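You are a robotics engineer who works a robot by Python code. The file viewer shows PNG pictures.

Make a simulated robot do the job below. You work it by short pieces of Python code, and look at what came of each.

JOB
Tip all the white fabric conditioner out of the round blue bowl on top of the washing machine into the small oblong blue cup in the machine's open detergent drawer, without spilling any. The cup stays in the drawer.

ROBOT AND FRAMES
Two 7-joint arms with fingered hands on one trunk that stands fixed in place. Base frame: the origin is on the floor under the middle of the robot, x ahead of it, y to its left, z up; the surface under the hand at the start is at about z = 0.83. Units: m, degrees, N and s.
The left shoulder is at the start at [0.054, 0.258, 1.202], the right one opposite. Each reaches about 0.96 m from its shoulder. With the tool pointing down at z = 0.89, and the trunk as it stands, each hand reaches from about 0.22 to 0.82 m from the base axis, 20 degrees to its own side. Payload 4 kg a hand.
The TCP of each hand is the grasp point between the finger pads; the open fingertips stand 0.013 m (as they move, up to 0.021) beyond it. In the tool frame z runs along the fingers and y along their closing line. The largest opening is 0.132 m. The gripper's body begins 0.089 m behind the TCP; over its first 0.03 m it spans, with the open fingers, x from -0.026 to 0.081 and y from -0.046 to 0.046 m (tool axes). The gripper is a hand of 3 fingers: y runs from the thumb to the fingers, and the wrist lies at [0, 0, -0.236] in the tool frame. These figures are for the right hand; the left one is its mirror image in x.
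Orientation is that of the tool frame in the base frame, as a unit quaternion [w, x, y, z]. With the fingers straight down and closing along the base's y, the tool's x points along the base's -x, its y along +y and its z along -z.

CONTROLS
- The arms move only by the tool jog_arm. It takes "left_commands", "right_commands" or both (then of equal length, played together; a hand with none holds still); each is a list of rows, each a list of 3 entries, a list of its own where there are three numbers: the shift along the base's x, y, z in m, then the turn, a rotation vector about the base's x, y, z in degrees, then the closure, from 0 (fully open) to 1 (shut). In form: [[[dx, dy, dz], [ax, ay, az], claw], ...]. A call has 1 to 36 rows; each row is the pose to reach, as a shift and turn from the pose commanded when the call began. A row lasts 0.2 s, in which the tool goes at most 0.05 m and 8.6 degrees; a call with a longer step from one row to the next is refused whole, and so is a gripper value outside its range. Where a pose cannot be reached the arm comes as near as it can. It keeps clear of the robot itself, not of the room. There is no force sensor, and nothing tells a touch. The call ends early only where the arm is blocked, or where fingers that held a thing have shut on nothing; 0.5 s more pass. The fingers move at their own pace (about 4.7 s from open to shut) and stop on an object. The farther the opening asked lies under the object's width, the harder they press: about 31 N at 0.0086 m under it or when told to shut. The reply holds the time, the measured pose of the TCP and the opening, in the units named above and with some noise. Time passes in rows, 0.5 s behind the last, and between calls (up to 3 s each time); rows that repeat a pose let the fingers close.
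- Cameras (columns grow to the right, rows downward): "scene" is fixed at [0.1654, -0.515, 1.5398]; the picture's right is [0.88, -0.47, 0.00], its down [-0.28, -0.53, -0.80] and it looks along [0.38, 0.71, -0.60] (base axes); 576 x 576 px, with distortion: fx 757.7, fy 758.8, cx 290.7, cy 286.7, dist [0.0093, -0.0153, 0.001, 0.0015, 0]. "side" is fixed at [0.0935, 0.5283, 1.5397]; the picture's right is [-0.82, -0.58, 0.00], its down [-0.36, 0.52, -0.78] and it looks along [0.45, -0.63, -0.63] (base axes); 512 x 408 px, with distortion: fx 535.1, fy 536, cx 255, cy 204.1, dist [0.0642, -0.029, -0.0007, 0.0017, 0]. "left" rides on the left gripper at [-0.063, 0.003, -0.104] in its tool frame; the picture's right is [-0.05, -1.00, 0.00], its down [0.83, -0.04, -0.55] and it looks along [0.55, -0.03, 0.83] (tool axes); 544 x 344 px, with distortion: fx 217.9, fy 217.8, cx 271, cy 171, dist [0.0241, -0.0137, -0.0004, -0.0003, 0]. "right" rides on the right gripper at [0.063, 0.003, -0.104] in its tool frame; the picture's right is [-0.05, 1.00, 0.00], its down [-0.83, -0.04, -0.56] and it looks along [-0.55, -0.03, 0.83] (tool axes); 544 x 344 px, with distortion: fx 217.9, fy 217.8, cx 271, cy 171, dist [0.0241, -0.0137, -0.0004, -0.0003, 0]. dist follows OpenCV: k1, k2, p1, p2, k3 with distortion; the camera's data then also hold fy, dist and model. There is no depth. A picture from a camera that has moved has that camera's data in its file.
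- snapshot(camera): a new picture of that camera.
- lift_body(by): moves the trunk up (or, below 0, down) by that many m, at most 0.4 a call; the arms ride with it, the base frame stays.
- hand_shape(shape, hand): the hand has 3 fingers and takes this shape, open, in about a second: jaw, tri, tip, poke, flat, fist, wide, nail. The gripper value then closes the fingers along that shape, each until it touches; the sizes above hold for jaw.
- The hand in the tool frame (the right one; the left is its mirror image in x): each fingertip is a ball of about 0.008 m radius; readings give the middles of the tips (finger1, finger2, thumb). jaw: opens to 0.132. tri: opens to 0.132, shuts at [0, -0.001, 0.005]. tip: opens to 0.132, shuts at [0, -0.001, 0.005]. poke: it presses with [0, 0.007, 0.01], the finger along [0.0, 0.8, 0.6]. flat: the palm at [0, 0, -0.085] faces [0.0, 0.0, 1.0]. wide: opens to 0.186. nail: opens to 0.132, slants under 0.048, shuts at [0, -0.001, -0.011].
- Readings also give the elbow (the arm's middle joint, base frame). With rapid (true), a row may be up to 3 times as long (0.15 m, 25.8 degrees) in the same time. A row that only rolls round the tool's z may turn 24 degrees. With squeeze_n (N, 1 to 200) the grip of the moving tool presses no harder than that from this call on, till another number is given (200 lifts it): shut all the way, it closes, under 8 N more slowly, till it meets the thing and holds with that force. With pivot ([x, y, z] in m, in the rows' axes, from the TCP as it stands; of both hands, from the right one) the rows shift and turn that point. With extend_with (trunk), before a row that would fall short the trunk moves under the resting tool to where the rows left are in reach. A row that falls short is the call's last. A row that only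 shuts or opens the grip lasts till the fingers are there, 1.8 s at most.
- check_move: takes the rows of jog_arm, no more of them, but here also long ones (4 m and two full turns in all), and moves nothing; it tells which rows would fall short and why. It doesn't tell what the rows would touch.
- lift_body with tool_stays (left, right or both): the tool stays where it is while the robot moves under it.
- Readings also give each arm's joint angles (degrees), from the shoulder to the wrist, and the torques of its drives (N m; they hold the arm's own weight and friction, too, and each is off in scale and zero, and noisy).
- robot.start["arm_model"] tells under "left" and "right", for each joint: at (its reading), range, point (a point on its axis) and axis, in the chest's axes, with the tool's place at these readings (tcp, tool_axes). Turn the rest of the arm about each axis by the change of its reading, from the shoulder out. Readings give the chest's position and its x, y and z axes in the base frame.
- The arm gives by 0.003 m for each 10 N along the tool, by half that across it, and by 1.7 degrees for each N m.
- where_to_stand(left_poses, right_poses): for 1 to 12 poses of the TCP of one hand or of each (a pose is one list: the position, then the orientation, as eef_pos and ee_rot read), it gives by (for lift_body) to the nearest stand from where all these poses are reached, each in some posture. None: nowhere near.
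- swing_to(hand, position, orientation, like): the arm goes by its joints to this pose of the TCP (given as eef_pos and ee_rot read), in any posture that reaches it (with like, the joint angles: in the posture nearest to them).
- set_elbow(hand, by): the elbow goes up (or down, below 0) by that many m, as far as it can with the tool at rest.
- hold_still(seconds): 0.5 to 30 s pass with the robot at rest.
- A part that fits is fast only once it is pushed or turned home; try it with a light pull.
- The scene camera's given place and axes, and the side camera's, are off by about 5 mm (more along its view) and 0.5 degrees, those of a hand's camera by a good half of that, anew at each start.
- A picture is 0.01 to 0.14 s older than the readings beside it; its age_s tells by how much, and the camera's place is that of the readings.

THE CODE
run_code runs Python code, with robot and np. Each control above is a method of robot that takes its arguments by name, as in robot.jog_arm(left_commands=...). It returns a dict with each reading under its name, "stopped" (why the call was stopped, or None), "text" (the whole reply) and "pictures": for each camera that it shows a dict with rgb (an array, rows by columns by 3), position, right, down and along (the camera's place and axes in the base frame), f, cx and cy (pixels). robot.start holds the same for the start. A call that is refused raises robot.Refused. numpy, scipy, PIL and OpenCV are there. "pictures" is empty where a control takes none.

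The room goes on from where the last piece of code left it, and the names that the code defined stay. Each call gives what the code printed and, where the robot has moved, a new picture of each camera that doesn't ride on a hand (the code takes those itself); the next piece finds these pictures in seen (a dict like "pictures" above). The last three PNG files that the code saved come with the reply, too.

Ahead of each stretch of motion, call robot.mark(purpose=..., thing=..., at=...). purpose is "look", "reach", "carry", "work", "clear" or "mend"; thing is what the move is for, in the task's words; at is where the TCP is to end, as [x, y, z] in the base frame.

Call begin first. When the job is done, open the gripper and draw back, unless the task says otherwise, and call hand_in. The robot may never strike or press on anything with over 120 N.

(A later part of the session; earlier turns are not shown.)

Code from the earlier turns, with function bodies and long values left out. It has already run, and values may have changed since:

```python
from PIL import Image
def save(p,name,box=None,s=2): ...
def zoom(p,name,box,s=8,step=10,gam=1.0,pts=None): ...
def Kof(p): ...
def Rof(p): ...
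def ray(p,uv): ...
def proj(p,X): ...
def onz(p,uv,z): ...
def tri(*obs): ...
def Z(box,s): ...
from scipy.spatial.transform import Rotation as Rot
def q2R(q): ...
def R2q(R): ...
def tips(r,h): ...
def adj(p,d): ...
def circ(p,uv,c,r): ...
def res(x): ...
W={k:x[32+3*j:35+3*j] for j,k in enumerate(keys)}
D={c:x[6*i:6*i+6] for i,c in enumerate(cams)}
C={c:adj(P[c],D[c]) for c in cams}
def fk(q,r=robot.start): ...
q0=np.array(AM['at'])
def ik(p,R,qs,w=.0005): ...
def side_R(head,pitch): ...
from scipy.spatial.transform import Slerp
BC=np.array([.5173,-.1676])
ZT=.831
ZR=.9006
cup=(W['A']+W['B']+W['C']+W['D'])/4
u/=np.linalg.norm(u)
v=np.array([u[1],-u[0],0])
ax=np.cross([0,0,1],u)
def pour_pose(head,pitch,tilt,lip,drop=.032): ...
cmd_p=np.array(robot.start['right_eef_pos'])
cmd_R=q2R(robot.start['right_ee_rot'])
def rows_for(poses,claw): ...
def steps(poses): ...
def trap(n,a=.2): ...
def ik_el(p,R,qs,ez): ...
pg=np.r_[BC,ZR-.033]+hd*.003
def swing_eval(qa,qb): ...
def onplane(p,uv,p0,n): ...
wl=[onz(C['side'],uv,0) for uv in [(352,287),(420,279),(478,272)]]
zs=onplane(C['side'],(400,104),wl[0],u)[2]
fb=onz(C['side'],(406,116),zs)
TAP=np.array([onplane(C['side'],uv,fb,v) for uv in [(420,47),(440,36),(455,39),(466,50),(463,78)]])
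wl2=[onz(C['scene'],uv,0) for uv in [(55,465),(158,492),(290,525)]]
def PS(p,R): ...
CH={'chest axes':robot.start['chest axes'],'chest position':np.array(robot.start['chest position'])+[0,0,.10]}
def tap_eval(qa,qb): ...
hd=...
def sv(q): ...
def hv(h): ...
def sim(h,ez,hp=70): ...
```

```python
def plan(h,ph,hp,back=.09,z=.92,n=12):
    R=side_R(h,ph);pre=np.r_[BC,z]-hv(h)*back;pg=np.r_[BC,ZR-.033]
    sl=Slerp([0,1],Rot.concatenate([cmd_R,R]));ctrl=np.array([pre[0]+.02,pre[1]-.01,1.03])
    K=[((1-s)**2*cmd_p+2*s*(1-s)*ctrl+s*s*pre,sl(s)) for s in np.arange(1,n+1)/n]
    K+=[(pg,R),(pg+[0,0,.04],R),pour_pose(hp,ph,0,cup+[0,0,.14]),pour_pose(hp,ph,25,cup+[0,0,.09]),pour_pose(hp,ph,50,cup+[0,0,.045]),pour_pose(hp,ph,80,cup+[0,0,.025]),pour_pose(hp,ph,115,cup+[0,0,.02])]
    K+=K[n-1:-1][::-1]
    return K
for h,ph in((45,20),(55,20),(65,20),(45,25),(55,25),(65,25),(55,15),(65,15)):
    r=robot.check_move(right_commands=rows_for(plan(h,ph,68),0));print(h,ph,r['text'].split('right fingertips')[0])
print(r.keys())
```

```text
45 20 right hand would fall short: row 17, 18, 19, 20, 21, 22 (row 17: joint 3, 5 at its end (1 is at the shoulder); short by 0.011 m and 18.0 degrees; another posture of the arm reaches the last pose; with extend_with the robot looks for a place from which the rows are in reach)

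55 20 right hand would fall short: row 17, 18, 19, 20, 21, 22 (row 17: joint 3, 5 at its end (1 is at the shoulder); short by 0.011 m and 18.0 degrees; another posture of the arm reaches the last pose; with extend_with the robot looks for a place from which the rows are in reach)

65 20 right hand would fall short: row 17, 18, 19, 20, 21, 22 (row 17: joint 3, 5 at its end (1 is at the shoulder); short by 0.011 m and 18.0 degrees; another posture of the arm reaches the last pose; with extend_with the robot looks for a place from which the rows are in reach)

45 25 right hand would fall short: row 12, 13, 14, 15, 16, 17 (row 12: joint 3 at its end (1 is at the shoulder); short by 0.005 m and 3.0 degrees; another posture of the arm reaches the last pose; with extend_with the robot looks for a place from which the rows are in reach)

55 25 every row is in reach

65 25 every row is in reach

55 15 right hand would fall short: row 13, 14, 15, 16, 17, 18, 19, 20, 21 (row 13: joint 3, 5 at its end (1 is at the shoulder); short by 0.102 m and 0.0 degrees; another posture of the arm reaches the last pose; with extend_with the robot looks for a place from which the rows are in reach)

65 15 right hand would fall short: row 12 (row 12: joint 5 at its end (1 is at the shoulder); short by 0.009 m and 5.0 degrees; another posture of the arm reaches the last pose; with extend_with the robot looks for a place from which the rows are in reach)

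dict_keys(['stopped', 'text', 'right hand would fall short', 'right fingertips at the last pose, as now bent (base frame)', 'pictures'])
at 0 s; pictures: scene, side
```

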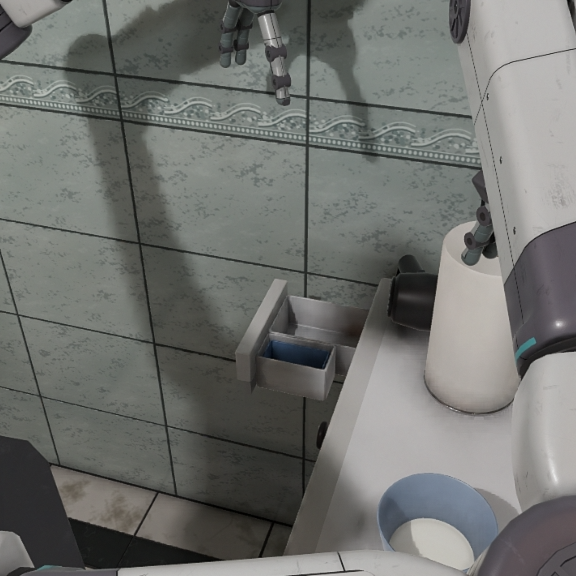

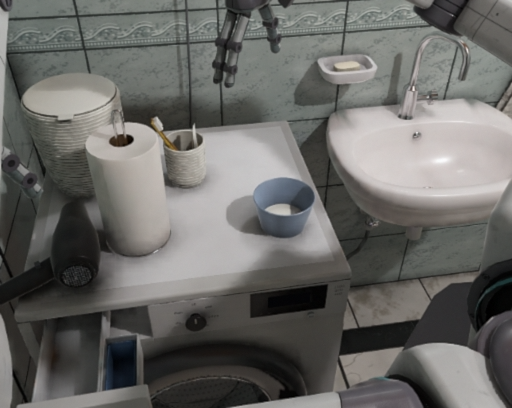

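```python
seed=np.array([-20,35,-5,138,65,-40,55.])
for h in (45,52,60):
  for back,z in((.09,.92),(.09,.94)):
    for ez in(.93,.98,1.03,1.08):
        q1,e1=ik_el(np.r_[BC,z]-hv(h)*back,side_R(h,20),seed,ez)
        print(h,back,z,ez,q1.round(0),round(e1,3),sv(q1),[float(a) for a in swing_eval(q0,q1)],tap_eval(q0,q1),fk(q1)[2][3])
def sim(h,ez,hp=70,ph=20):
    pre=np.r_[BC,.93]-hv(h)*.09;R=side_R(h,ph);pg=np.r_[BC,ZR-.033]
    q,_=ik_el(pre,R,seed,ez)
    K=[(pre,R),(pg,R),(pg+[0,0,.04],R),pour_pose(hp,ph,10,cup+[0,0,.14]),pour_pose(hp,ph,50,cup+[0,0,.045]),pour_pose(hp,ph,110,cup+[0,0,.02])]
    for a,b in zip(K,K[1:]):
        S=Slerp([0,1],Rot.concatenate([a[1],b[1]]))
        for i,s in enumerate(np.linspace(.1,1,10)):
            q,e=ik(a[0]+(b[0]-a[0])*s,S(s),q)
            if i%5==4:print('  ',q.round(0),round(e,3),sv(q),fk(q)[2][3])
for h in (45,55):print(h);sim(h,.98)
```

```text
45 0.09 0.92 0.93 [-25.  26.  13. 144.  69. -51.  52.] 0.0 0.077 [0.907, 0.076, 0.145] 0.245 [-0.0802 -0.4155  0.93  ]
45 0.09 0.92 0.98 [-30.  40.  12. 144.  71. -37.  58.] 0.0 0.059 [0.907, 0.067, 0.13] 0.226 [-0.0751 -0.4838  0.98  ]
45 0.09 0.92 1.03 [-35.  52.  12. 144.  70. -25.  64.] 0.0 0.044 [0.89, 0.066, 0.108] 0.214 [-0.0589 -0.5314  1.03  ]
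45 0.09 0.92 1.08 [-41.  63.  13. 143.  62. -14.  75.] 0.0 0.036 [0.87, 0.07, 0.077] 0.206 [-0.035  -0.5652  1.08  ]
45 0.09 0.94 0.93 [-23.  27.  15. 144.  73. -53.  53.] 0.08 0.08 [0.923, 0.078, 0.143] 0.243 [-0.0693 -0.4224  0.9289]
45 0.09 0.94 0.98 [-28.  41.  15. 144.  75. -39.  57.] 0.084 0.062 [0.923, 0.07, 0.13] 0.225 [-0.0668 -0.488   0.9795]
45 0.09 0.94 1.03 [-33.  52.  15. 144.  76. -28.  61.] 0.085 0.045 [0.909, 0.069, 0.11] 0.213 [-0.0535 -0.5336  1.03  ]
45 0.09 0.94 1.08 [-40.  64.  16. 144.  70. -16.  71.] 0.081 0.031 [0.888, 0.072, 0.081] 0.205 [-0.031  -0.5676  1.0834]
52 0.09 0.92 0.93 [-20.  30.  16. 139.  81. -56.  46.] 0.0 0.089 [0.907, 0.08, 0.139] 0.239 [-0.0522 -0.4358  0.93  ]
52 0.09 0.92 0.98 [-25.  43.  15. 139.  87. -44.  47.] 0.0 0.071 [0.907, 0.076, 0.131] 0.222 [-0.0499 -0.4966  0.98  ]
52 0.09 0.92 1.03 [-30.  54.  16. 139.  92. -33.  47.] 0.0 0.055 [0.907, 0.078, 0.119] 0.211 [-0.0372 -0.5395  1.03  ]
52 0.09 0.92 1.08 [-35.  64.  18. 139.  98. -23.  46.] 0.0 0.042 [0.902, 0.083, 0.11] 0.204 [-0.0173 -0.5698  1.08  ]
52 0.09 0.94 0.93 [-19.  30.  18. 141.  81. -58.  49.] 0.0 0.091 [0.927, 0.081, 0.141] 0.239 [-0.0478 -0.4385  0.93  ]
52 0.09 0.94 0.98 [-24.  43.  17. 141.  86. -45.  50.] 0.0 0.073 [0.927, 0.078, 0.132] 0.222 [-0.048  -0.4974  0.98  ]
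52 0.09 0.94 1.03 [-30.  54.  19. 141.  91. -35.  51.] 0.0 0.058 [0.923, 0.079, 0.12] 0.211 [-0.0384 -0.5391  1.03  ]
52 0.09 0.94 1.08 [-36.  64.  22. 141.  97. -25.  49.] 0.0 0.044 [0.916, 0.083, 0.11] 0.204 [-0.0218 -0.5687  1.08  ]
60 0.09 0.92 0.93 [-13.  33.  17. 132.  92. -63.  39.] 0.0 0.105 [0.907, 0.083, 0.132] 0.215 [-0.0166 -0.453   0.93  ]
60 0.09 0.92 0.98 [-18.  46.  15. 132.  99. -52.  38.] 0.0 0.09 [0.907, 0.084, 0.128] 0.211 [-0.0162 -0.5088  0.98  ]
60 0.09 0.92 1.03 [-22.  57.  15. 131. 107. -42.  35.] 0.0 0.078 [0.907, 0.088, 0.124] 0.204 [-0.006  -0.5478  1.03  ]
60 0.09 0.92 1.08 [-26.  67.  16. 131. 117. -33.  30.] 0.0 0.068 [0.907, 0.095, 0.122] 0.192 [ 0.0113 -0.5751  1.08  ]
60 0.09 0.94 0.93 [-12.  33.  18. 134.  92. -65.  42.] 0.0 0.107 [0.927, 0.084, 0.135] 0.217 [-0.0122 -0.4546  0.93  ]
60 0.09 0.94 0.98 [-17.  46.  17. 134.  99. -53.  41.] 0.0 0.092 [0.927, 0.085, 0.13] 0.212 [-0.0145 -0.5093  0.98  ]
60 0.09 0.94 1.03 [-22.  56.  17. 133. 106. -43.  38.] 0.0 0.08 [0.927, 0.089, 0.125] 0.206 [-0.0071 -0.5476  1.03  ]
60 0.09 0.94 1.08 [-27.  66.  19. 133. 116. -35.  33.] 0.0 0.068 [0.927, 0.095, 0.123] 0.194 [ 0.0071 -0.5745  1.08  ]
45
   [-19.  37.   0. 139.  61. -38.  62.] 0.0 0.065 [-0.0387 -0.4638  0.945 ]
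   [-10.  32.  -9. 131.  54. -38.  62.] 0.0 0.07 [-0.0058 -0.435   0.9155]
   [-10.  32.  -8. 133.  53. -40.  65.] 0.0 0.072 [-0.0031 -0.436   0.9155]
   [ -9.  32.  -7. 135.  52. -42.  67.] 0.0 0.075 [ 0.0009 -0.4372  0.9156]
   [ 15.  17. -31. 120.  40. -50.  66.] 0.0 0.092 [ 0.1228 -0.3454  0.8786]
   [ 36.  -0. -44.  93.  42. -50.  58.] 0.0 0.092 [ 0.2355 -0.2373  0.9132]
   [ 35.   0. -50.  92.  25. -48.  56.] 0.0 0.099 [ 0.2313 -0.2367  0.9107]
   [ 34.  -0. -57.  89.   6. -47.  55.] 0.0 0.1 [ 0.223  -0.2311  0.9063]
   [ 34.  -3. -66.  84. -24. -51.  55.] 0.0 0.096 [ 0.2182 -0.2123  0.906 ]
   [ 38.  -5. -77.  75. -46. -57.  55.] 0.0 0.099 [ 0.229  -0.1975  0.915 ]
55
   [-14.  43.   3. 133.  83. -43.  47.] 0.0 0.071 [-0.0049 -0.4933  0.9606]
   [ -5.  39.  -8. 127.  75. -41.  49.] 0.0 0.069 [ 0.0248 -0.4695  0.9346]
   [ -5.  40.  -7. 129.  74. -43.  52.] 0.0 0.071 [ 0.0272 -0.4732  0.9372]
   [ -5.  40.  -6. 132.  73. -44.  55.] 0.0 0.072 [ 0.0303 -0.4767  0.9398]
   [ 18.  21. -31. 119.  50. -50.  62.] 0.0 0.089 [ 0.141  -0.3658  0.8892]
   [ 36.   1. -45.  93.  43. -49.  59.] 0.0 0.091 [ 0.2381 -0.2412  0.9145]
   [ 36.   1. -51.  92.  25. -48.  57.] 0.0 0.098 [ 0.2339 -0.2401  0.912 ]
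   [ 35.   0. -57.  89.   6. -47.  56.] 0.0 0.1 [ 0.2257 -0.2338  0.9076]
   [ 35.  -3. -67.  84. -23. -51.  56.] 0.0 0.096 [ 0.2213 -0.2145  0.9074]
   [ 38.  -5. -78.  76. -46. -58.  56.] 0.0 0.099 [ 0.232  -0.1987  0.9166]
at 0 s; pictures: none, as the robot has not moved
```

```python
H0,PH=58,20
Rg=side_R(H0,PH);pre=np.r_[BC,.935]-hv(H0)*.085
q1,e1=ik_el(pre,Rg,seed,1.04);print(q1.round(0),e1,swing_eval(q0,q1))
robot.mark(purpose='reach',thing='round blue bowl',at=[float(a) for a in np.r_[BC,ZR-.033]])
r=robot.swing_to(hand='right',position=[float(a) for a in pre],orientation=R2q(Rg),like=[float(a) for a in q1])
print(r['text']);cmd_p,cmd_R=pre.copy(),Rg
rs=robot.snapshot(camera='right');h1=rs['pictures']['right'];rs1=rs
th=np.radians(np.arange(0,360,10));ring=lambda c,r_:np.c_[c[0]+r_*np.cos(th),c[1]+r_*np.sin(th),np.full(len(th),c[2])]
zoom(h1,'a.png',(0,0,544,344),2,50,pts=proj(h1,ring(np.r_[BC,ZR],.06)))
```

```text
[-24.  58.  16. 135. 104. -38.  40.] 1.939723576758816e-14 (np.float64(0.922), np.float64(0.087), np.float64(0.121))
clock: 5.8
left_eef_pos: [0.5785, 0.3538, 1.1719]
left_ee_rot: [-0.001, 0.0, 1.0, 0.0]
left_finger_gap: 0.1321
left_shape: jaw
left_fingertips: [[-0.0118, 0.074, 0.0049], [0.0124, 0.0741, 0.0045], [-0.0002, -0.0752, 0.0041]]
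left_joint angles: [106.9, 55.1, -71.4, 96.7, 99.1, -115.2, 134.5]
left_joint torques: [18.81, -1.09, 11.25, 0.72, -0.89, 0.14, 0.19]
left_elbow: [0.2697, 0.5202, 1.2501]
right_eef_pos: [0.4715, -0.2405, 0.9347]
right_ee_rot: [-0.278, 0.716, 0.4, 0.5]
right_finger_gap: 0.1319
right_shape: jaw
right_fingertips: [[0.012, 0.0741, 0.0051], [-0.0115, 0.0736, 0.0046], [0.0, -0.0749, 0.0032]]
right_joint angles: [-23.5, 56.5, 17.0, 135.0, 103.1, -40.2, 40.5]
right_joint torques: [3.5, 11.21, 6.71, 8.15, -0.27, 0.44, 0.11]
right_elbow: [-0.0131, -0.5451, 1.0352]
trunk travel left (down, up): [-0.234, 0.227]
chest position: [0.0188, -0.0002, 1.2075]
chest axes: [[0.9908, 0.0, -0.1355], [0.0, 1.0, 0.0002], [0.1355, -0.0002, 0.9908]]
at 6 s; pictures: scene, side, a.png
```

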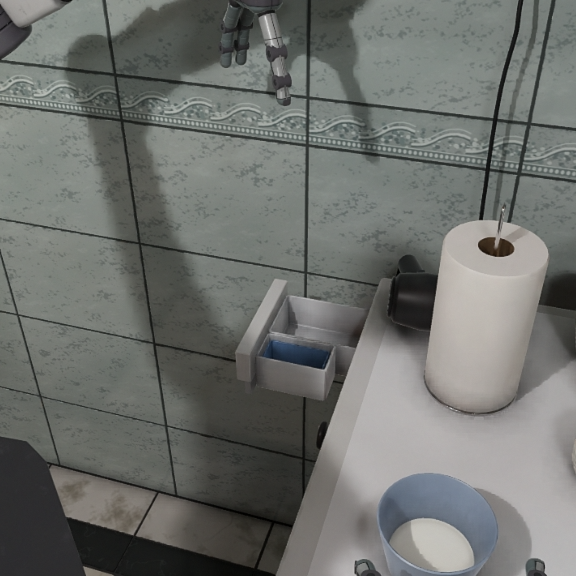

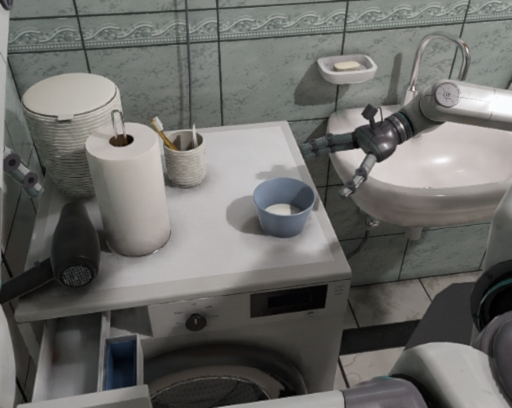

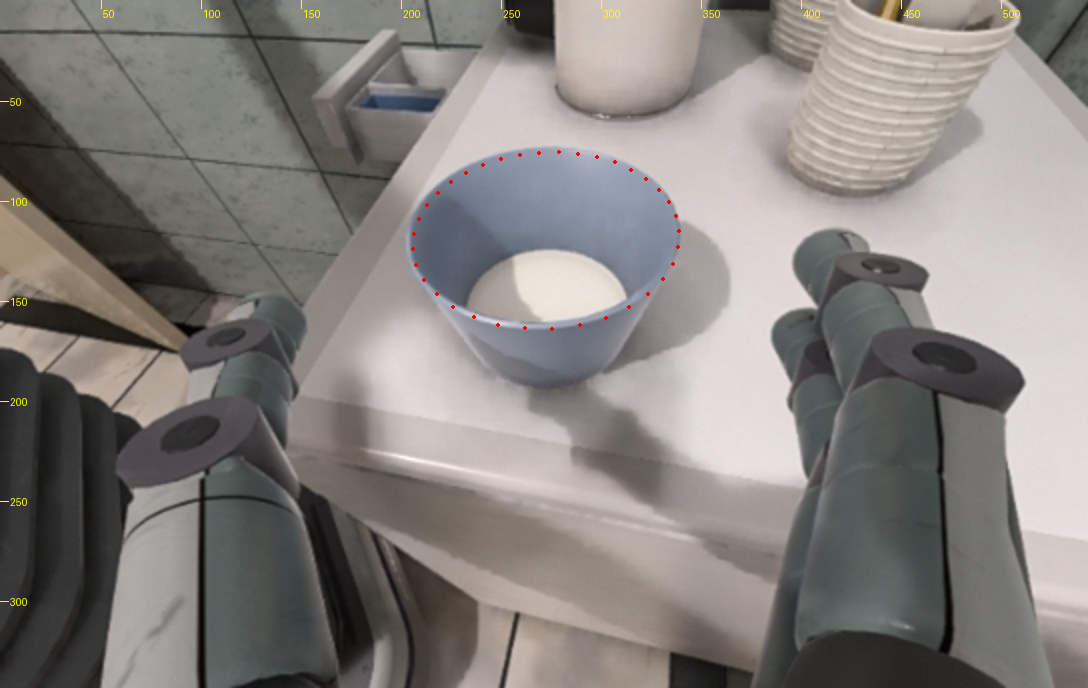

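```python
R0r=q2R(robot.start['right_ee_rot'])
dR_tool=np.r_[R0r.inv().apply(D['right'][:3]),R0r.inv().apply(D['right'][3:])];print(dR_tool)
def hand_adj(r):
    R=q2R(r['right_ee_rot']);return adj(r['pictures']['right'],np.r_[R.apply(dR_tool[:3]),R.apply(dR_tool[3:])])
h1a=hand_adj(rs1);T1=tips(rs1,'right')
zoom(h1a,'a.png',(100,0,460,200),3,50,pts=proj(h1a,np.vstack([ring(np.r_[BC,ZR],.06),T1]+[W[k] for k in ['C','D','F1','F2','F3','F4']])))
sd=adj(seen['side'],D['side']);zoom(sd,'b.png',(240,60,512,260),4,20,pts=proj(sd,np.vstack([T1,cmd_p+Rg.apply([0,0,-.236]),ring(np.r_[BC,ZR],.06)])))
sn=adj(seen['scene'],D['scene']);zoom(sn,'c.png',(330,450,576,576),4,20,pts=proj(sn,np.vstack([T1,ring(np.r_[BC,ZR],.06)])))
pg=np.r_[BC,ZR-.033]+hv(H0)*.003
for hp in (62,70,78):
    K=[(pg,Rg),(pg+[0,0,.04],Rg),pour_pose(hp,PH,10,cup+[0,0,.14]),pour_pose(hp,PH,28,cup+[0,0,.09]),pour_pose(hp,PH,50,cup+[0,0,.045]),pour_pose(hp,PH,80,cup+[0,0,.025]),pour_pose(hp,PH,120,cup+[0,0,.02])]
    K+=K[:-1][::-1]+[(pre,Rg)]
    print(hp,robot.check_move(right_commands=rows_for(K,0))['text'].split('right fingertips')[0])
```

```text
[-0.0036  0.0016  0.002  -0.0001 -0.0032 -0.0021]
Traceback (most recent call last):
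  File "code19", line 6, in <module>
    h1a=hand_adj(rs1);T1=tips(rs1,'right')
  File "code19", line 5, in hand_adj
    R=q2R(r['right_ee_rot']);return adj(r['pictures']['right'],np.r_[R.apply(dR_tool[:3]),R.apply(dR_tool[3:])])
          ~^^^^^^^^^^^^^^^^
KeyError: 'right_ee_rot'
at 6 s; pictures: none, as the robot has not moved
```

```python
r1=r
def hand_adj(p,R):return adj(p,np.r_[R.apply(dR_tool[:3]),R.apply(dR_tool[3:])])
h1a=hand_adj(h1,Rg);T1=tips(r1,'right')
zoom(h1a,'a.png',(100,0,460,200),3,50,pts=proj(h1a,np.vstack([ring(np.r_[BC,ZR],.06),T1]+[W[k] for k in ['C','D','F1','F2','F3','F4']])))
def snap(c):return robot.snapshot(camera=c)['pictures'][c]
sd1=snap('side');sn1=snap('scene')
sd=adj(sd1,D['side']);zoom(sd,'b.png',(240,60,512,260),4,20,pts=proj(sd,np.vstack([T1,cmd_p+Rg.apply([0,0,-.236]),ring(np.r_[BC,ZR],.06)])))
sn=adj(sn1,D['scene']);zoom(sn,'c.png',(330,450,576,576),4,20,pts=proj(sn,np.vstack([T1,ring(np.r_[BC,ZR],.06)])))
pg=np.r_[BC,ZR-.033]+hv(H0)*.003
for hp in (62,70,78):
    K=[(pg,Rg),(pg+[0,0,.04],Rg),pour_pose(hp,PH,10,cup+[0,0,.14]),pour_pose(hp,PH,28,cup+[0,0,.09]),pour_pose(hp,PH,50,cup+[0,0,.045]),pour_pose(hp,PH,80,cup+[0,0,.025]),pour_pose(hp,PH,120,cup+[0,0,.02])]
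    K+=K[:-1][::-1]+[(pre,Rg)]
    print(hp,robot.check_move(right_commands=rows_for(K,0))['text'].split('right fingertips')[0])
```

```text
62 every row is in reach

70 every row is in reach

78 every row is in reach
at 6 s; pictures: scene, side, a.png, b.png, c.png
```

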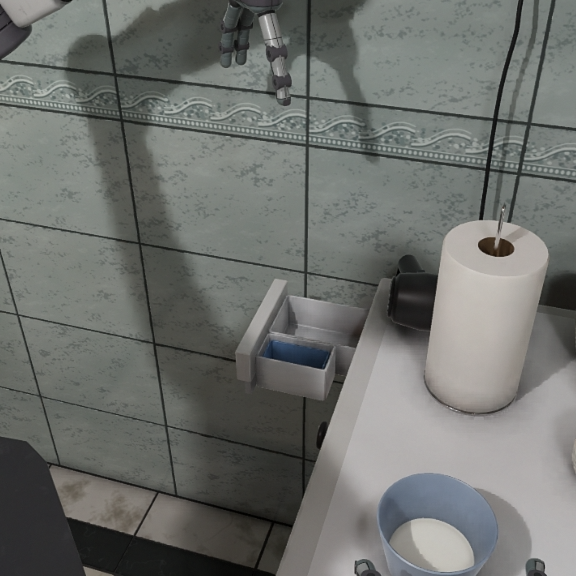

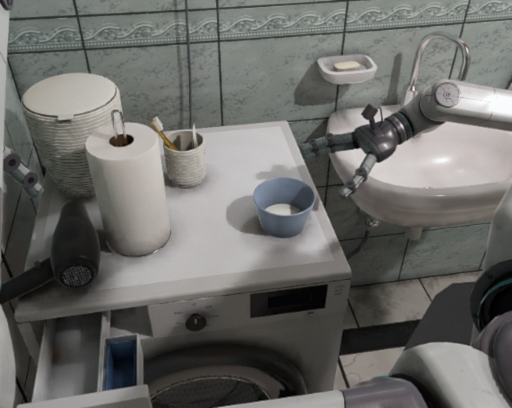

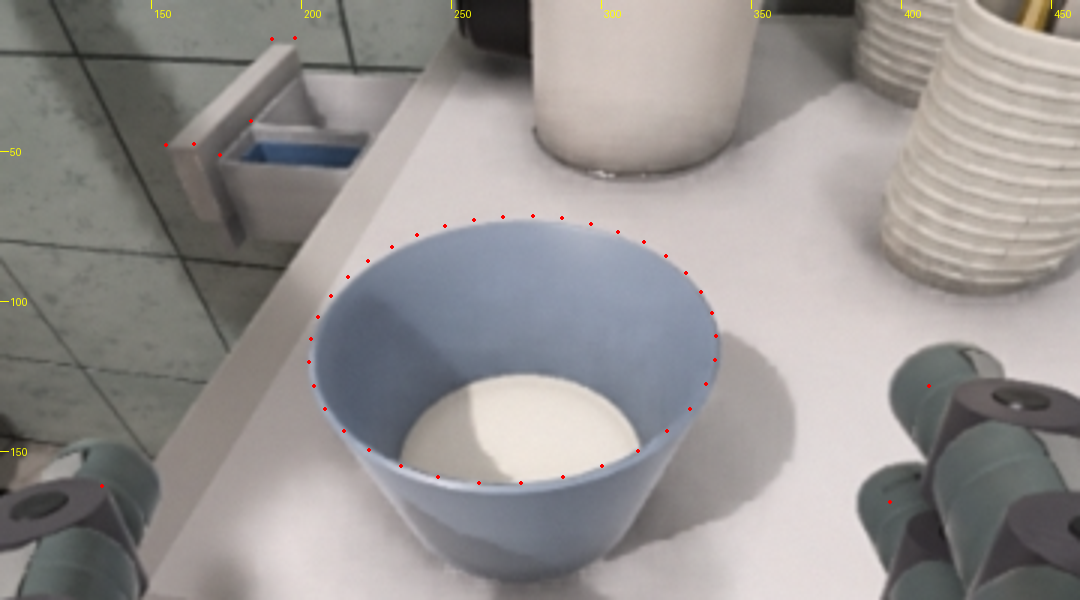

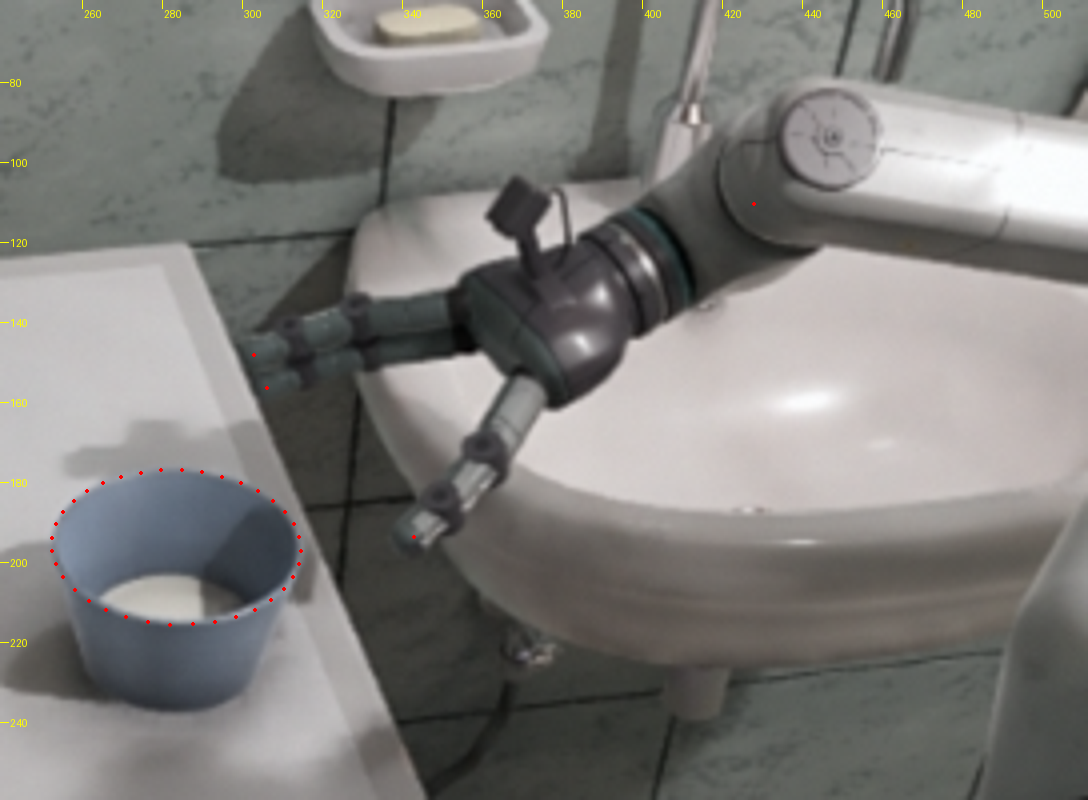

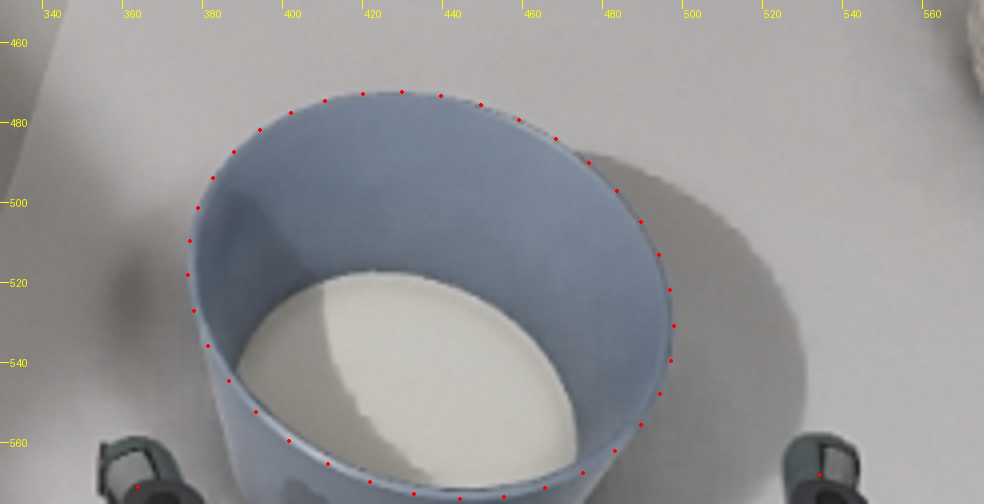

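```python
def short(r):
    print(r['stopped'],{k:r[k] for k in ['clock','right_eef_pos','right_ee_rot','right_finger_gap','right_fingertips','right_joint angles','right_elbow']})
    print('err',np.array(r['right_eef_pos'])-cmd_p,np.degrees((q2R(r['right_ee_rot'])*cmd_R.inv()).as_rotvec()))
def go(poses,claw,extra=None,**kw):
    global cmd_p,cmd_R,last
    rows=rows_for(poses,claw)
    if extra is not None: rows.append([rows[-1][0],rows[-1][1],extra])
    last=robot.jog_arm(right_commands=rows,**kw)
    cmd_p,cmd_R=np.array(poses[-1][0]),poses[-1][1];short(last);return last
pg=np.r_[BC,ZR-.034]+hv(H0)*.005
ctrl=pg-Rg.apply([0,0,.065])
poses=[((1-s)**2*cmd_p+2*s*(1-s)*ctrl+s*s*pg,Rg) for s in trap(9,.35)]
robot.mark(purpose='reach',thing='round blue bowl',at=[float(a) for a in pg])
r=go(poses,0,extra=1.0,squeeze_n=20)
h2=snap('right');zoom(h2,'a.png',(0,0,544,344),2,50,pts=proj(h2,ring(np.r_[BC,ZR],.06)))
sd=adj(snap('side'),D['side']);zoom(sd,'b.png',(220,120,400,260),6,20,pts=proj(sd,ring(np.r_[BC,ZR],.06)))
```

```text
None {'clock': 10.0, 'right_eef_pos': [0.5198, -0.1637, 0.8673], 'right_ee_rot': [-0.276, 0.719, 0.397, 0.5], 'right_finger_gap': 0.0975, 'right_fingertips': [[0.0118, 0.0582, 0.0045], [-0.0119, 0.0546, 0.005], [0.0002, -0.059, 0.0035]], 'right_joint angles': [-0.5, 51.2, -15.6, 126.1, 83.8, -32.7, 48.3], 'right_elbow': [0.0512, -0.5161, 0.9802]}
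err [-0.0001 -0.0003  0.0007] [-0.3196  0.1929 -0.1934]
at 10 s; pictures: scene, side, a.png, b.png
```

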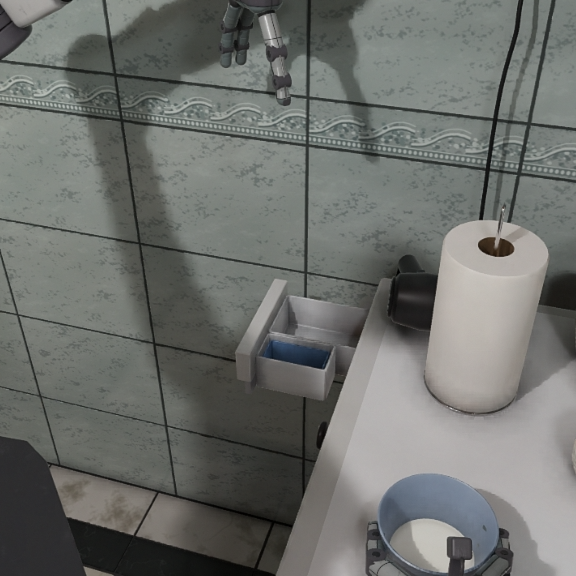

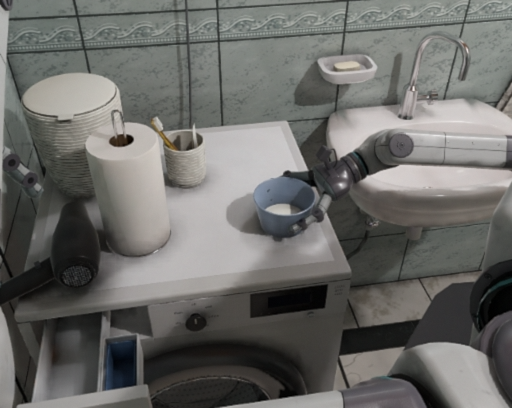

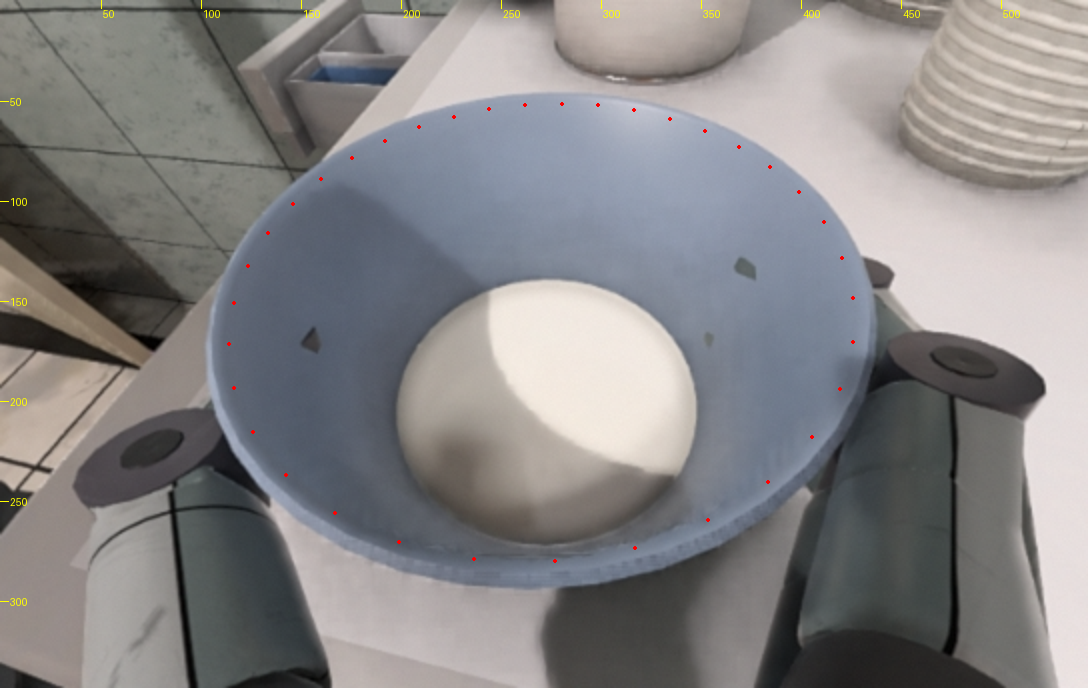

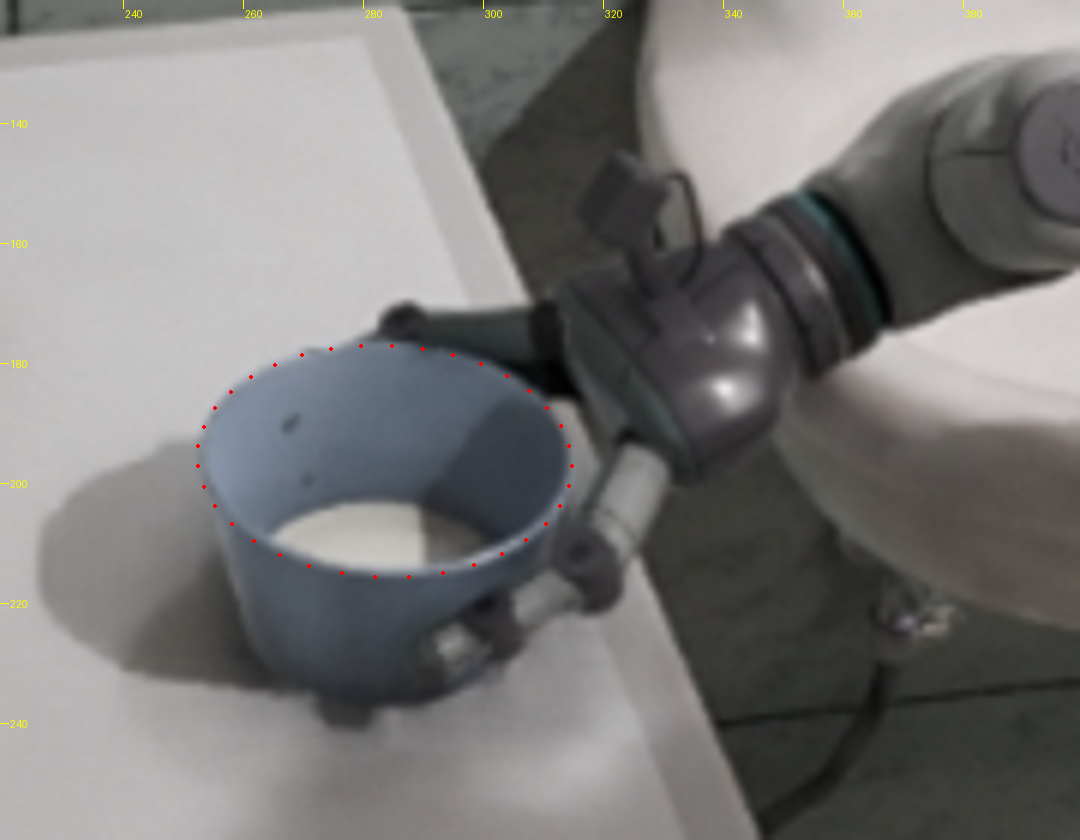

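```python
def cf(X):
    X=np.atleast_2d(X);return np.c_[(X-cup)@u,(X-cup)@v,X[:,2]]
def fc(a,b,z):return np.array([cup[0],cup[1],0])+a*u+b*v+[0,0,z]
X,e=tri((C['side'],(76,275)),(C['scene'],(389,297)));print('grille',cf(X),e)
print('dryer sides',cf(np.array([onplane(C['side'],uv,X-u*.015,u) for uv in [(52,262),(99,258),(76,286)]])))
print('front edge',cf(np.array([onz(C['scene'],uv,.83) for uv in [(381,279),(355,348),(333,410),(285,555)]])))
print('front edge L',cf(np.array([onz(C['left'],uv,.83) for uv in [(359,0),(387,53),(460,173)]])))
print('roll',cf(np.array([onz(C['side'],uv,.835) for uv in [(104,238),(137,257),(171,233)]])),cf(np.array([.718,.029,1.05])))
for k in W:print(k,cf(W[k]))
print('bowl',cf(np.r_[BC,ZR]))
zoom(C['side'],'a.png',(0,180,200,340),5,20,gam=.7);zoom(C['scene'],'b.png',(350,230,470,350),7,20,gam=.7)
```

```text
grille [[-0.1239  0.0604  0.8756]] [0.0013, 0.0013]
dryer sides [[-0.1389  0.0956  0.8999]
 [-0.1389  0.0209  0.8947]
 [-0.1389  0.0703  0.8357]]
front edge [[-0.0955  0.1613  0.83  ]
 [-0.0911 -0.0124  0.83  ]
 [-0.0895 -0.1384  0.83  ]
 [-0.0901 -0.3587  0.83  ]]
front edge L [[-0.0873  0.0639  0.83  ]
 [-0.0853 -0.0375  0.83  ]
 [-0.0946 -0.4067  0.83  ]]
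roll [[-0.2563  0.0262  0.835 ]
 [-0.1916 -0.035   0.835 ]
 [-0.246  -0.1014  0.835 ]] [[-0.2456 -0.0427  1.05  ]]
A [[-0.0505 -0.0272  0.7924]]
B [[-0.0525  0.0272  0.7915]]
C [[0.0511 0.0272 0.7927]]
D [[ 0.0519 -0.0272  0.7926]]
a [[-0.0429 -0.0206  0.7867]]
b [[-0.045   0.0218  0.7835]]
c [[0.0449 0.0204 0.7855]]
F1 [[0.0774 0.1425 0.8092]]
F2 [[0.0554 0.1419 0.8111]]
F3 [[ 0.0794 -0.0444  0.8063]]
F4 [[ 0.0586 -0.0422  0.8069]]
G [[0.0502 0.1253 0.793 ]]
Abot [[-0.0528 -0.0313  0.7349]]
bowl [[-0.2387 -0.3235  0.9006]]
at 10 s; pictures: a.png, b.png
```

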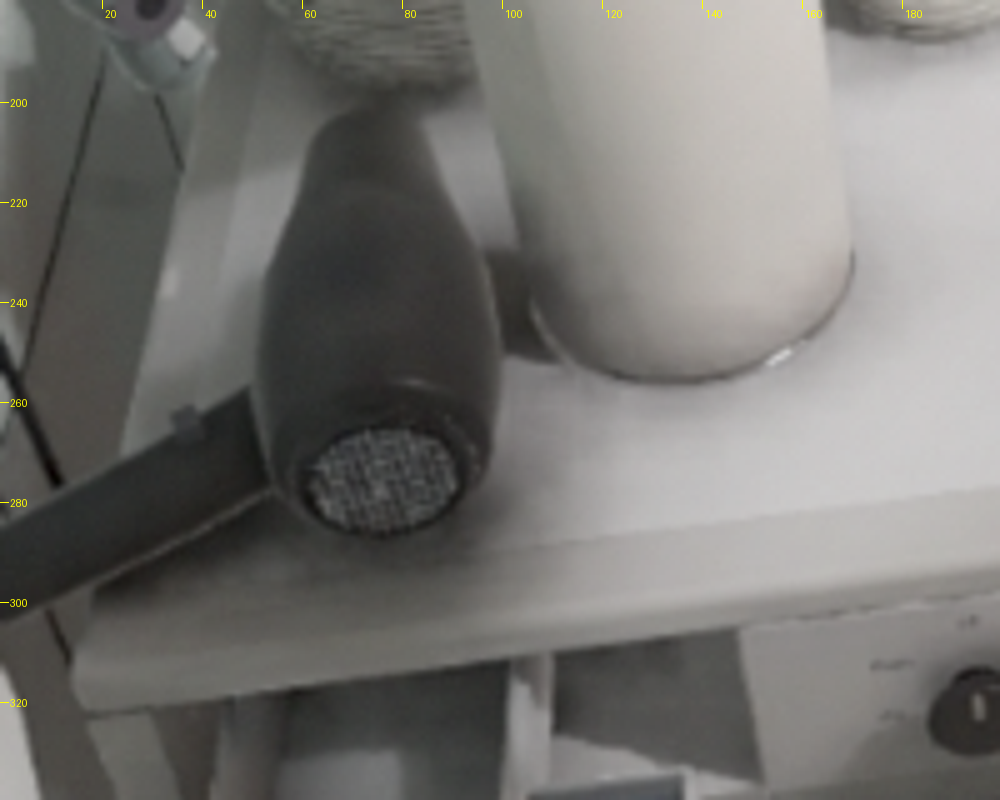

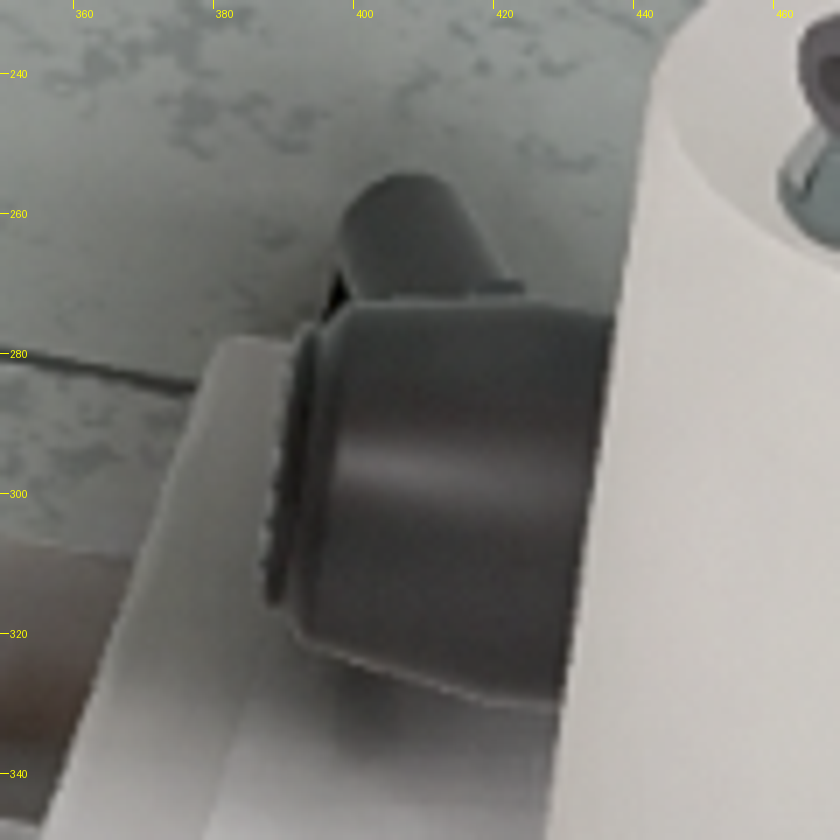

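```python
# bowl and hand as points in the tool frame
rimc_t=Rg.inv().apply(np.r_[BC,ZR]-pg);up_t=Rg.inv().apply([0,0,1])
bp=np.vstack([ring(np.r_[BC,ZT+(ZR-ZT)*f],.045+.015*f) for f in np.linspace(0,1,15)]+[ring(np.r_[BC,ZT],r_) for r_ in np.arange(.004,.045,.004)])
bowl_t=np.c_[Rg.inv().apply(bp-pg),np.zeros(len(bp))]
hand_t=[]
for x_,sg,y0 in((.012,1,.058),(-.012,1,.055),(0,-1,.059)):
    hand_t+=[[x_,sg*y0,.005,.009],[x_,sg*(y0+.002),-.017,.013],[x_,sg*(y0+.0),-.045,.014],[x_,sg*.047,-.067,.011]]
hand_t+=[[0,y_,z_,.03] for y_ in(-.02,.02) for z_ in(-.1,-.125)]+[[0,0,-.16,.035],[0,0,-.2,.045],[0,0,-.236,.055],[.068,0,-.11,.025]]
hand_t=np.array(hand_t)
def sdbox(X,lo_,hi_):
    d=np.maximum(np.array(lo_)-X,X-np.array(hi_));return np.linalg.norm(np.maximum(d,0),axis=1)+np.minimum(d.max(1),0)
def clear(p,R):
    out={}
    for nm,S in(('B',bowl_t),('H',hand_t)):
        X=cf(p+R.apply(S[:,:3]))
        d1=np.hypot(X[:,1]-.06,X[:,2]-.875)-.042;d2=X[:,0]+.122
        o={'mach':sdbox(X,[-.7,-.43,0],[-.088,.17,.831]),'drw':np.minimum(sdbox(X,[-.053,-.028,.7],[.053,.028,.793]),sdbox(X,[-.2,.027,.7],[.053,.13,.793])),
        'front':sdbox(X,[.055,-.045,.7],[.08,.145,.81]),'roll':np.hypot(X[:,0]+.25,X[:,1]+.04)-.064,'dry':np.hypot(np.maximum(d1,0),np.maximum(d2,0))}
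        for k in o:out[nm+k]=int(round(1000*(o[k]-S[:,3]).min()))
    return out
HPour=72
Rp0=side_R(HPour,PH);lip_t=rimc_t+Rp0.inv().apply(u*.06)
def ppose(t,lip):
    R=Rot.from_rotvec(ax*np.radians(t))*Rp0;return lip-R.apply(lip_t),R
TT=[35,42,50,55,60,65,70,80,90,115]
LA=[.010,.009,.007,.005,.003,.001,-.001,-.004,-.007,-.010]
LZ=[.875,.856,.840,.833,.827,.821,.817,.812,.810,.810]
def lipat(t,b=0):return fc(np.interp(t,TT,LA),b,np.interp(t,TT,LZ))
for t in TT:print(t,clear(*ppose(t,lipat(t))))
robot.mark(purpose='carry',thing='round blue bowl',at=[float(a) for a in ppose(35,lipat(35))[0]])
r=go([(pg+[0,0,.03*s],Rg) for s in trap(4,.4)],1.0)
h3=snap('right');save(h3,'a.png')
```

```text
35 {'Bmach': 23, 'Bdrw': 34, 'Bfront': 78, 'Broll': 74, 'Bdry': 9, 'Hmach': 58, 'Hdrw': 45, 'Hfront': 68, 'Hroll': 63, 'Hdry': 8}
42 {'Bmach': 14, 'Bdrw': 21, 'Bfront': 65, 'Broll': 75, 'Bdry': 9, 'Hmach': 53, 'Hdrw': 29, 'Hfront': 66, 'Hroll': 69, 'Hdry': 10}
50 {'Bmach': 9, 'Bdrw': 14, 'Bfront': 57, 'Broll': 76, 'Bdry': 10, 'Hmach': 52, 'Hdrw': 17, 'Hfront': 66, 'Hroll': 76, 'Hdry': 14}
55 {'Bmach': 8, 'Bdrw': 15, 'Bfront': 55, 'Broll': 78, 'Bdry': 12, 'Hmach': 51, 'Hdrw': 13, 'Hfront': 67, 'Hroll': 82, 'Hdry': 18}
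60 {'Bmach': 7, 'Bdrw': 15, 'Bfront': 55, 'Broll': 80, 'Bdry': 14, 'Hmach': 49, 'Hdrw': 10, 'Hfront': 69, 'Hroll': 88, 'Hdry': 22}
65 {'Bmach': 7, 'Bdrw': 15, 'Bfront': 55, 'Broll': 83, 'Bdry': 17, 'Hmach': 46, 'Hdrw': 6, 'Hfront': 71, 'Hroll': 94, 'Hdry': 26}
70 {'Bmach': 7, 'Bdrw': 17, 'Bfront': 56, 'Broll': 87, 'Bdry': 21, 'Hmach': 43, 'Hdrw': 5, 'Hfront': 72, 'Hroll': 101, 'Hdry': 31}
80 {'Bmach': 10, 'Bdrw': 19, 'Bfront': 59, 'Broll': 97, 'Bdry': 32, 'Hmach': 39, 'Hdrw': 7, 'Hfront': 72, 'Hroll': 117, 'Hdry': 44}
90 {'Bmach': 11, 'Bdrw': 17, 'Bfront': 62, 'Broll': 109, 'Bdry': 45, 'Hmach': 36, 'Hdrw': 11, 'Hfront': 71, 'Hroll': 133, 'Hdry': 60}
115 {'Bmach': 31, 'Bdrw': 17, 'Bfront': 59, 'Broll': 122, 'Bdry': 57, 'Hmach': 38, 'Hdrw': 26, 'Hfront': 36, 'Hroll': 137, 'Hdry': 85}
None {'clock': 11.1, 'right_eef_pos': [0.5202, -0.1634, 0.8951], 'right_ee_rot': [-0.276, 0.719, 0.397, 0.5], 'right_finger_gap': 0.0968, 'right_fingertips': [[0.0118, 0.0582, 0.0045], [-0.0119, 0.0546, 0.005], [-0.0001, -0.0583, 0.0042]], 'right_joint angles': [-0.3, 52.9, -13.8, 129.3, 82.1, -33.5, 53.2], 'right_elbow': [0.0546, -0.5233, 0.9898]}
err [ 0.0003 -0.     -0.0015] [-0.3196  0.1929 -0.1934]
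at 11 s; pictures: scene, side, a.png
```

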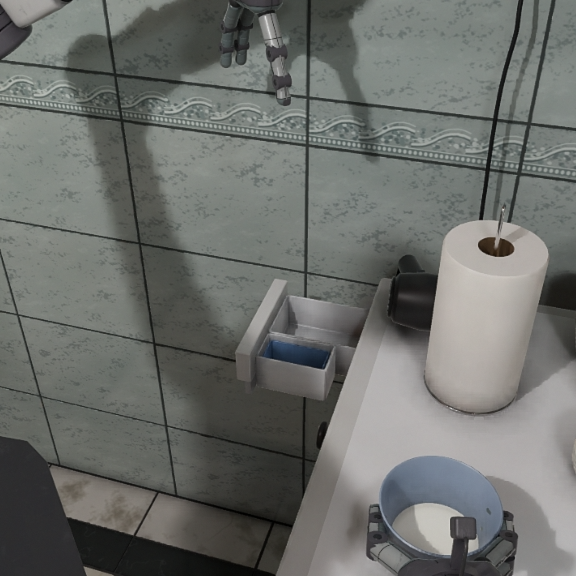

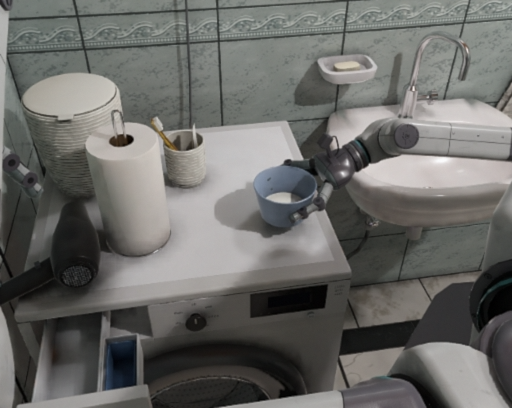

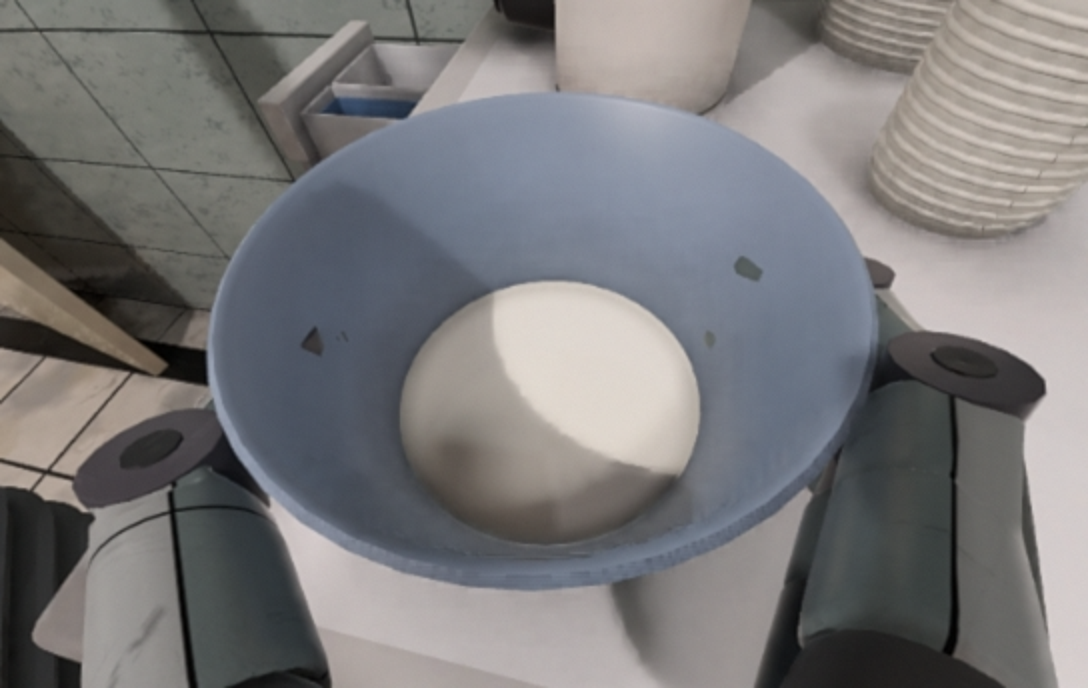

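```python
from math import comb
HPour=74
Rp0=side_R(HPour,PH);lip_t=rimc_t+Rp0.inv().apply(u*.06)
def bez(Pts,s):
    n=len(Pts)-1;return sum(comb(n,i)*(1-s)**(n-i)*s**i*np.array(p) for i,p in enumerate(Pts))
def sm(x):x=np.clip(x,0,1);return x*x*(3-2*x)
pe,Re=ppose(35,fc(.024,0,.885));ce=cf(pe)[0];print(ce)
Pts=[cmd_p,fc(-.17,-.29,.935),fc(-.04,-.22,.95),fc(-.025,-.05,.94),pe]
poses=[(bez(Pts,s),Rot.from_rotvec(ax*np.radians(35*np.clip((s-.45)/.55,0,1)**1.4))*side_R(H0+(HPour-H0)*sm(s/.8),PH)) for s in trap(24,.25)]
cl=[clear(*p) for p in poses];mn={k:min(c[k] for c in cl) for k in cl[0]};print(mn,steps(poses))
ck=robot.check_move(right_commands=rows_for(poses+[ppose(t,lipat(t)) for t in(50,65,80,100,118)],1))['text'];print(ck)
if 'every row' in ck and min(mn.values())>=15:
    robot.mark(purpose='carry',thing='round blue bowl',at=[float(a) for a in pe])
    r=go(poses,1.0)
def rim_w(p,R):
    e1=Rp0.inv().apply(u);e2=np.cross(up_t,e1)
    return p+R.apply(rimc_t+.06*(np.outer(np.cos(th),e1)+np.outer(np.sin(th),e2)))
def look(ov=True):
    global S
    S={c:snap(c) for c in('right','side','left','scene')}
    X=np.vstack([rim_w(np.array(last['right_eef_pos']),q2R(last['right_ee_rot']))]+[W[k] for k in 'ABCD'])
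    f=lambda c:proj(adj(S[c],D[c]),X) if ov else None
    save(S['right'],'a.png')
    zoom(S['side'],'t1.png',(50,240,200,408),5,20,gam=.7,pts=f('side'));zoom(S['left'],'t2.png',(280,0,430,130),6,20,gam=.7,pts=f('left'))
    a,b=Image.open('t1.png'),Image.open('t2.png');im=Image.new('RGB',(a.width+b.width,a.height));im.paste(a,(0,0));im.paste(b,(a.width,0))
    import os;os.remove('t1.png');os.remove('t2.png');im.save('b.png')
    zoom(S['scene'],'c.png',(225,230,445,420),5,20,gam=.8,pts=f('scene'))
look()
```

```text
[-0.0427  0.0044  0.8902]
{'Bmach': 31, 'Bdrw': 44, 'Bfront': 76, 'Broll': 88, 'Bdry': 23, 'Hmach': 44, 'Hdrw': 56, 'Hfront': 63, 'Hroll': 72, 'Hdry': 22} (np.float64(0.026039989586834858), np.float64(4.157681639202843))
every row is in reach
right fingertips at the last pose, as now bent (base frame): [[0.587, 0.271, 0.914], [0.594, 0.251, 0.925], [0.586, 0.19, 0.831]]
None {'clock': 17.0, 'right_eef_pos': [0.6052, 0.2036, 0.8894], 'right_ee_rot': [-0.086, 0.596, 0.641, 0.475], 'right_finger_gap': 0.0965, 'right_fingertips': [[0.0118, 0.0582, 0.0045], [-0.0119, 0.0546, 0.005], [-0.0001, -0.0583, 0.0042]], 'right_joint angles': [42.1, 4.1, -59.3, 93.2, 25.2, -48.9, 61.4], 'right_elbow': [0.261, -0.2542, 0.9338]}
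err [-0.0001 -0.0006 -0.0008] [ 0.0331 -0.0945  0.1437]
at 17 s; pictures: scene, side, a.png, b.png, c.png
```

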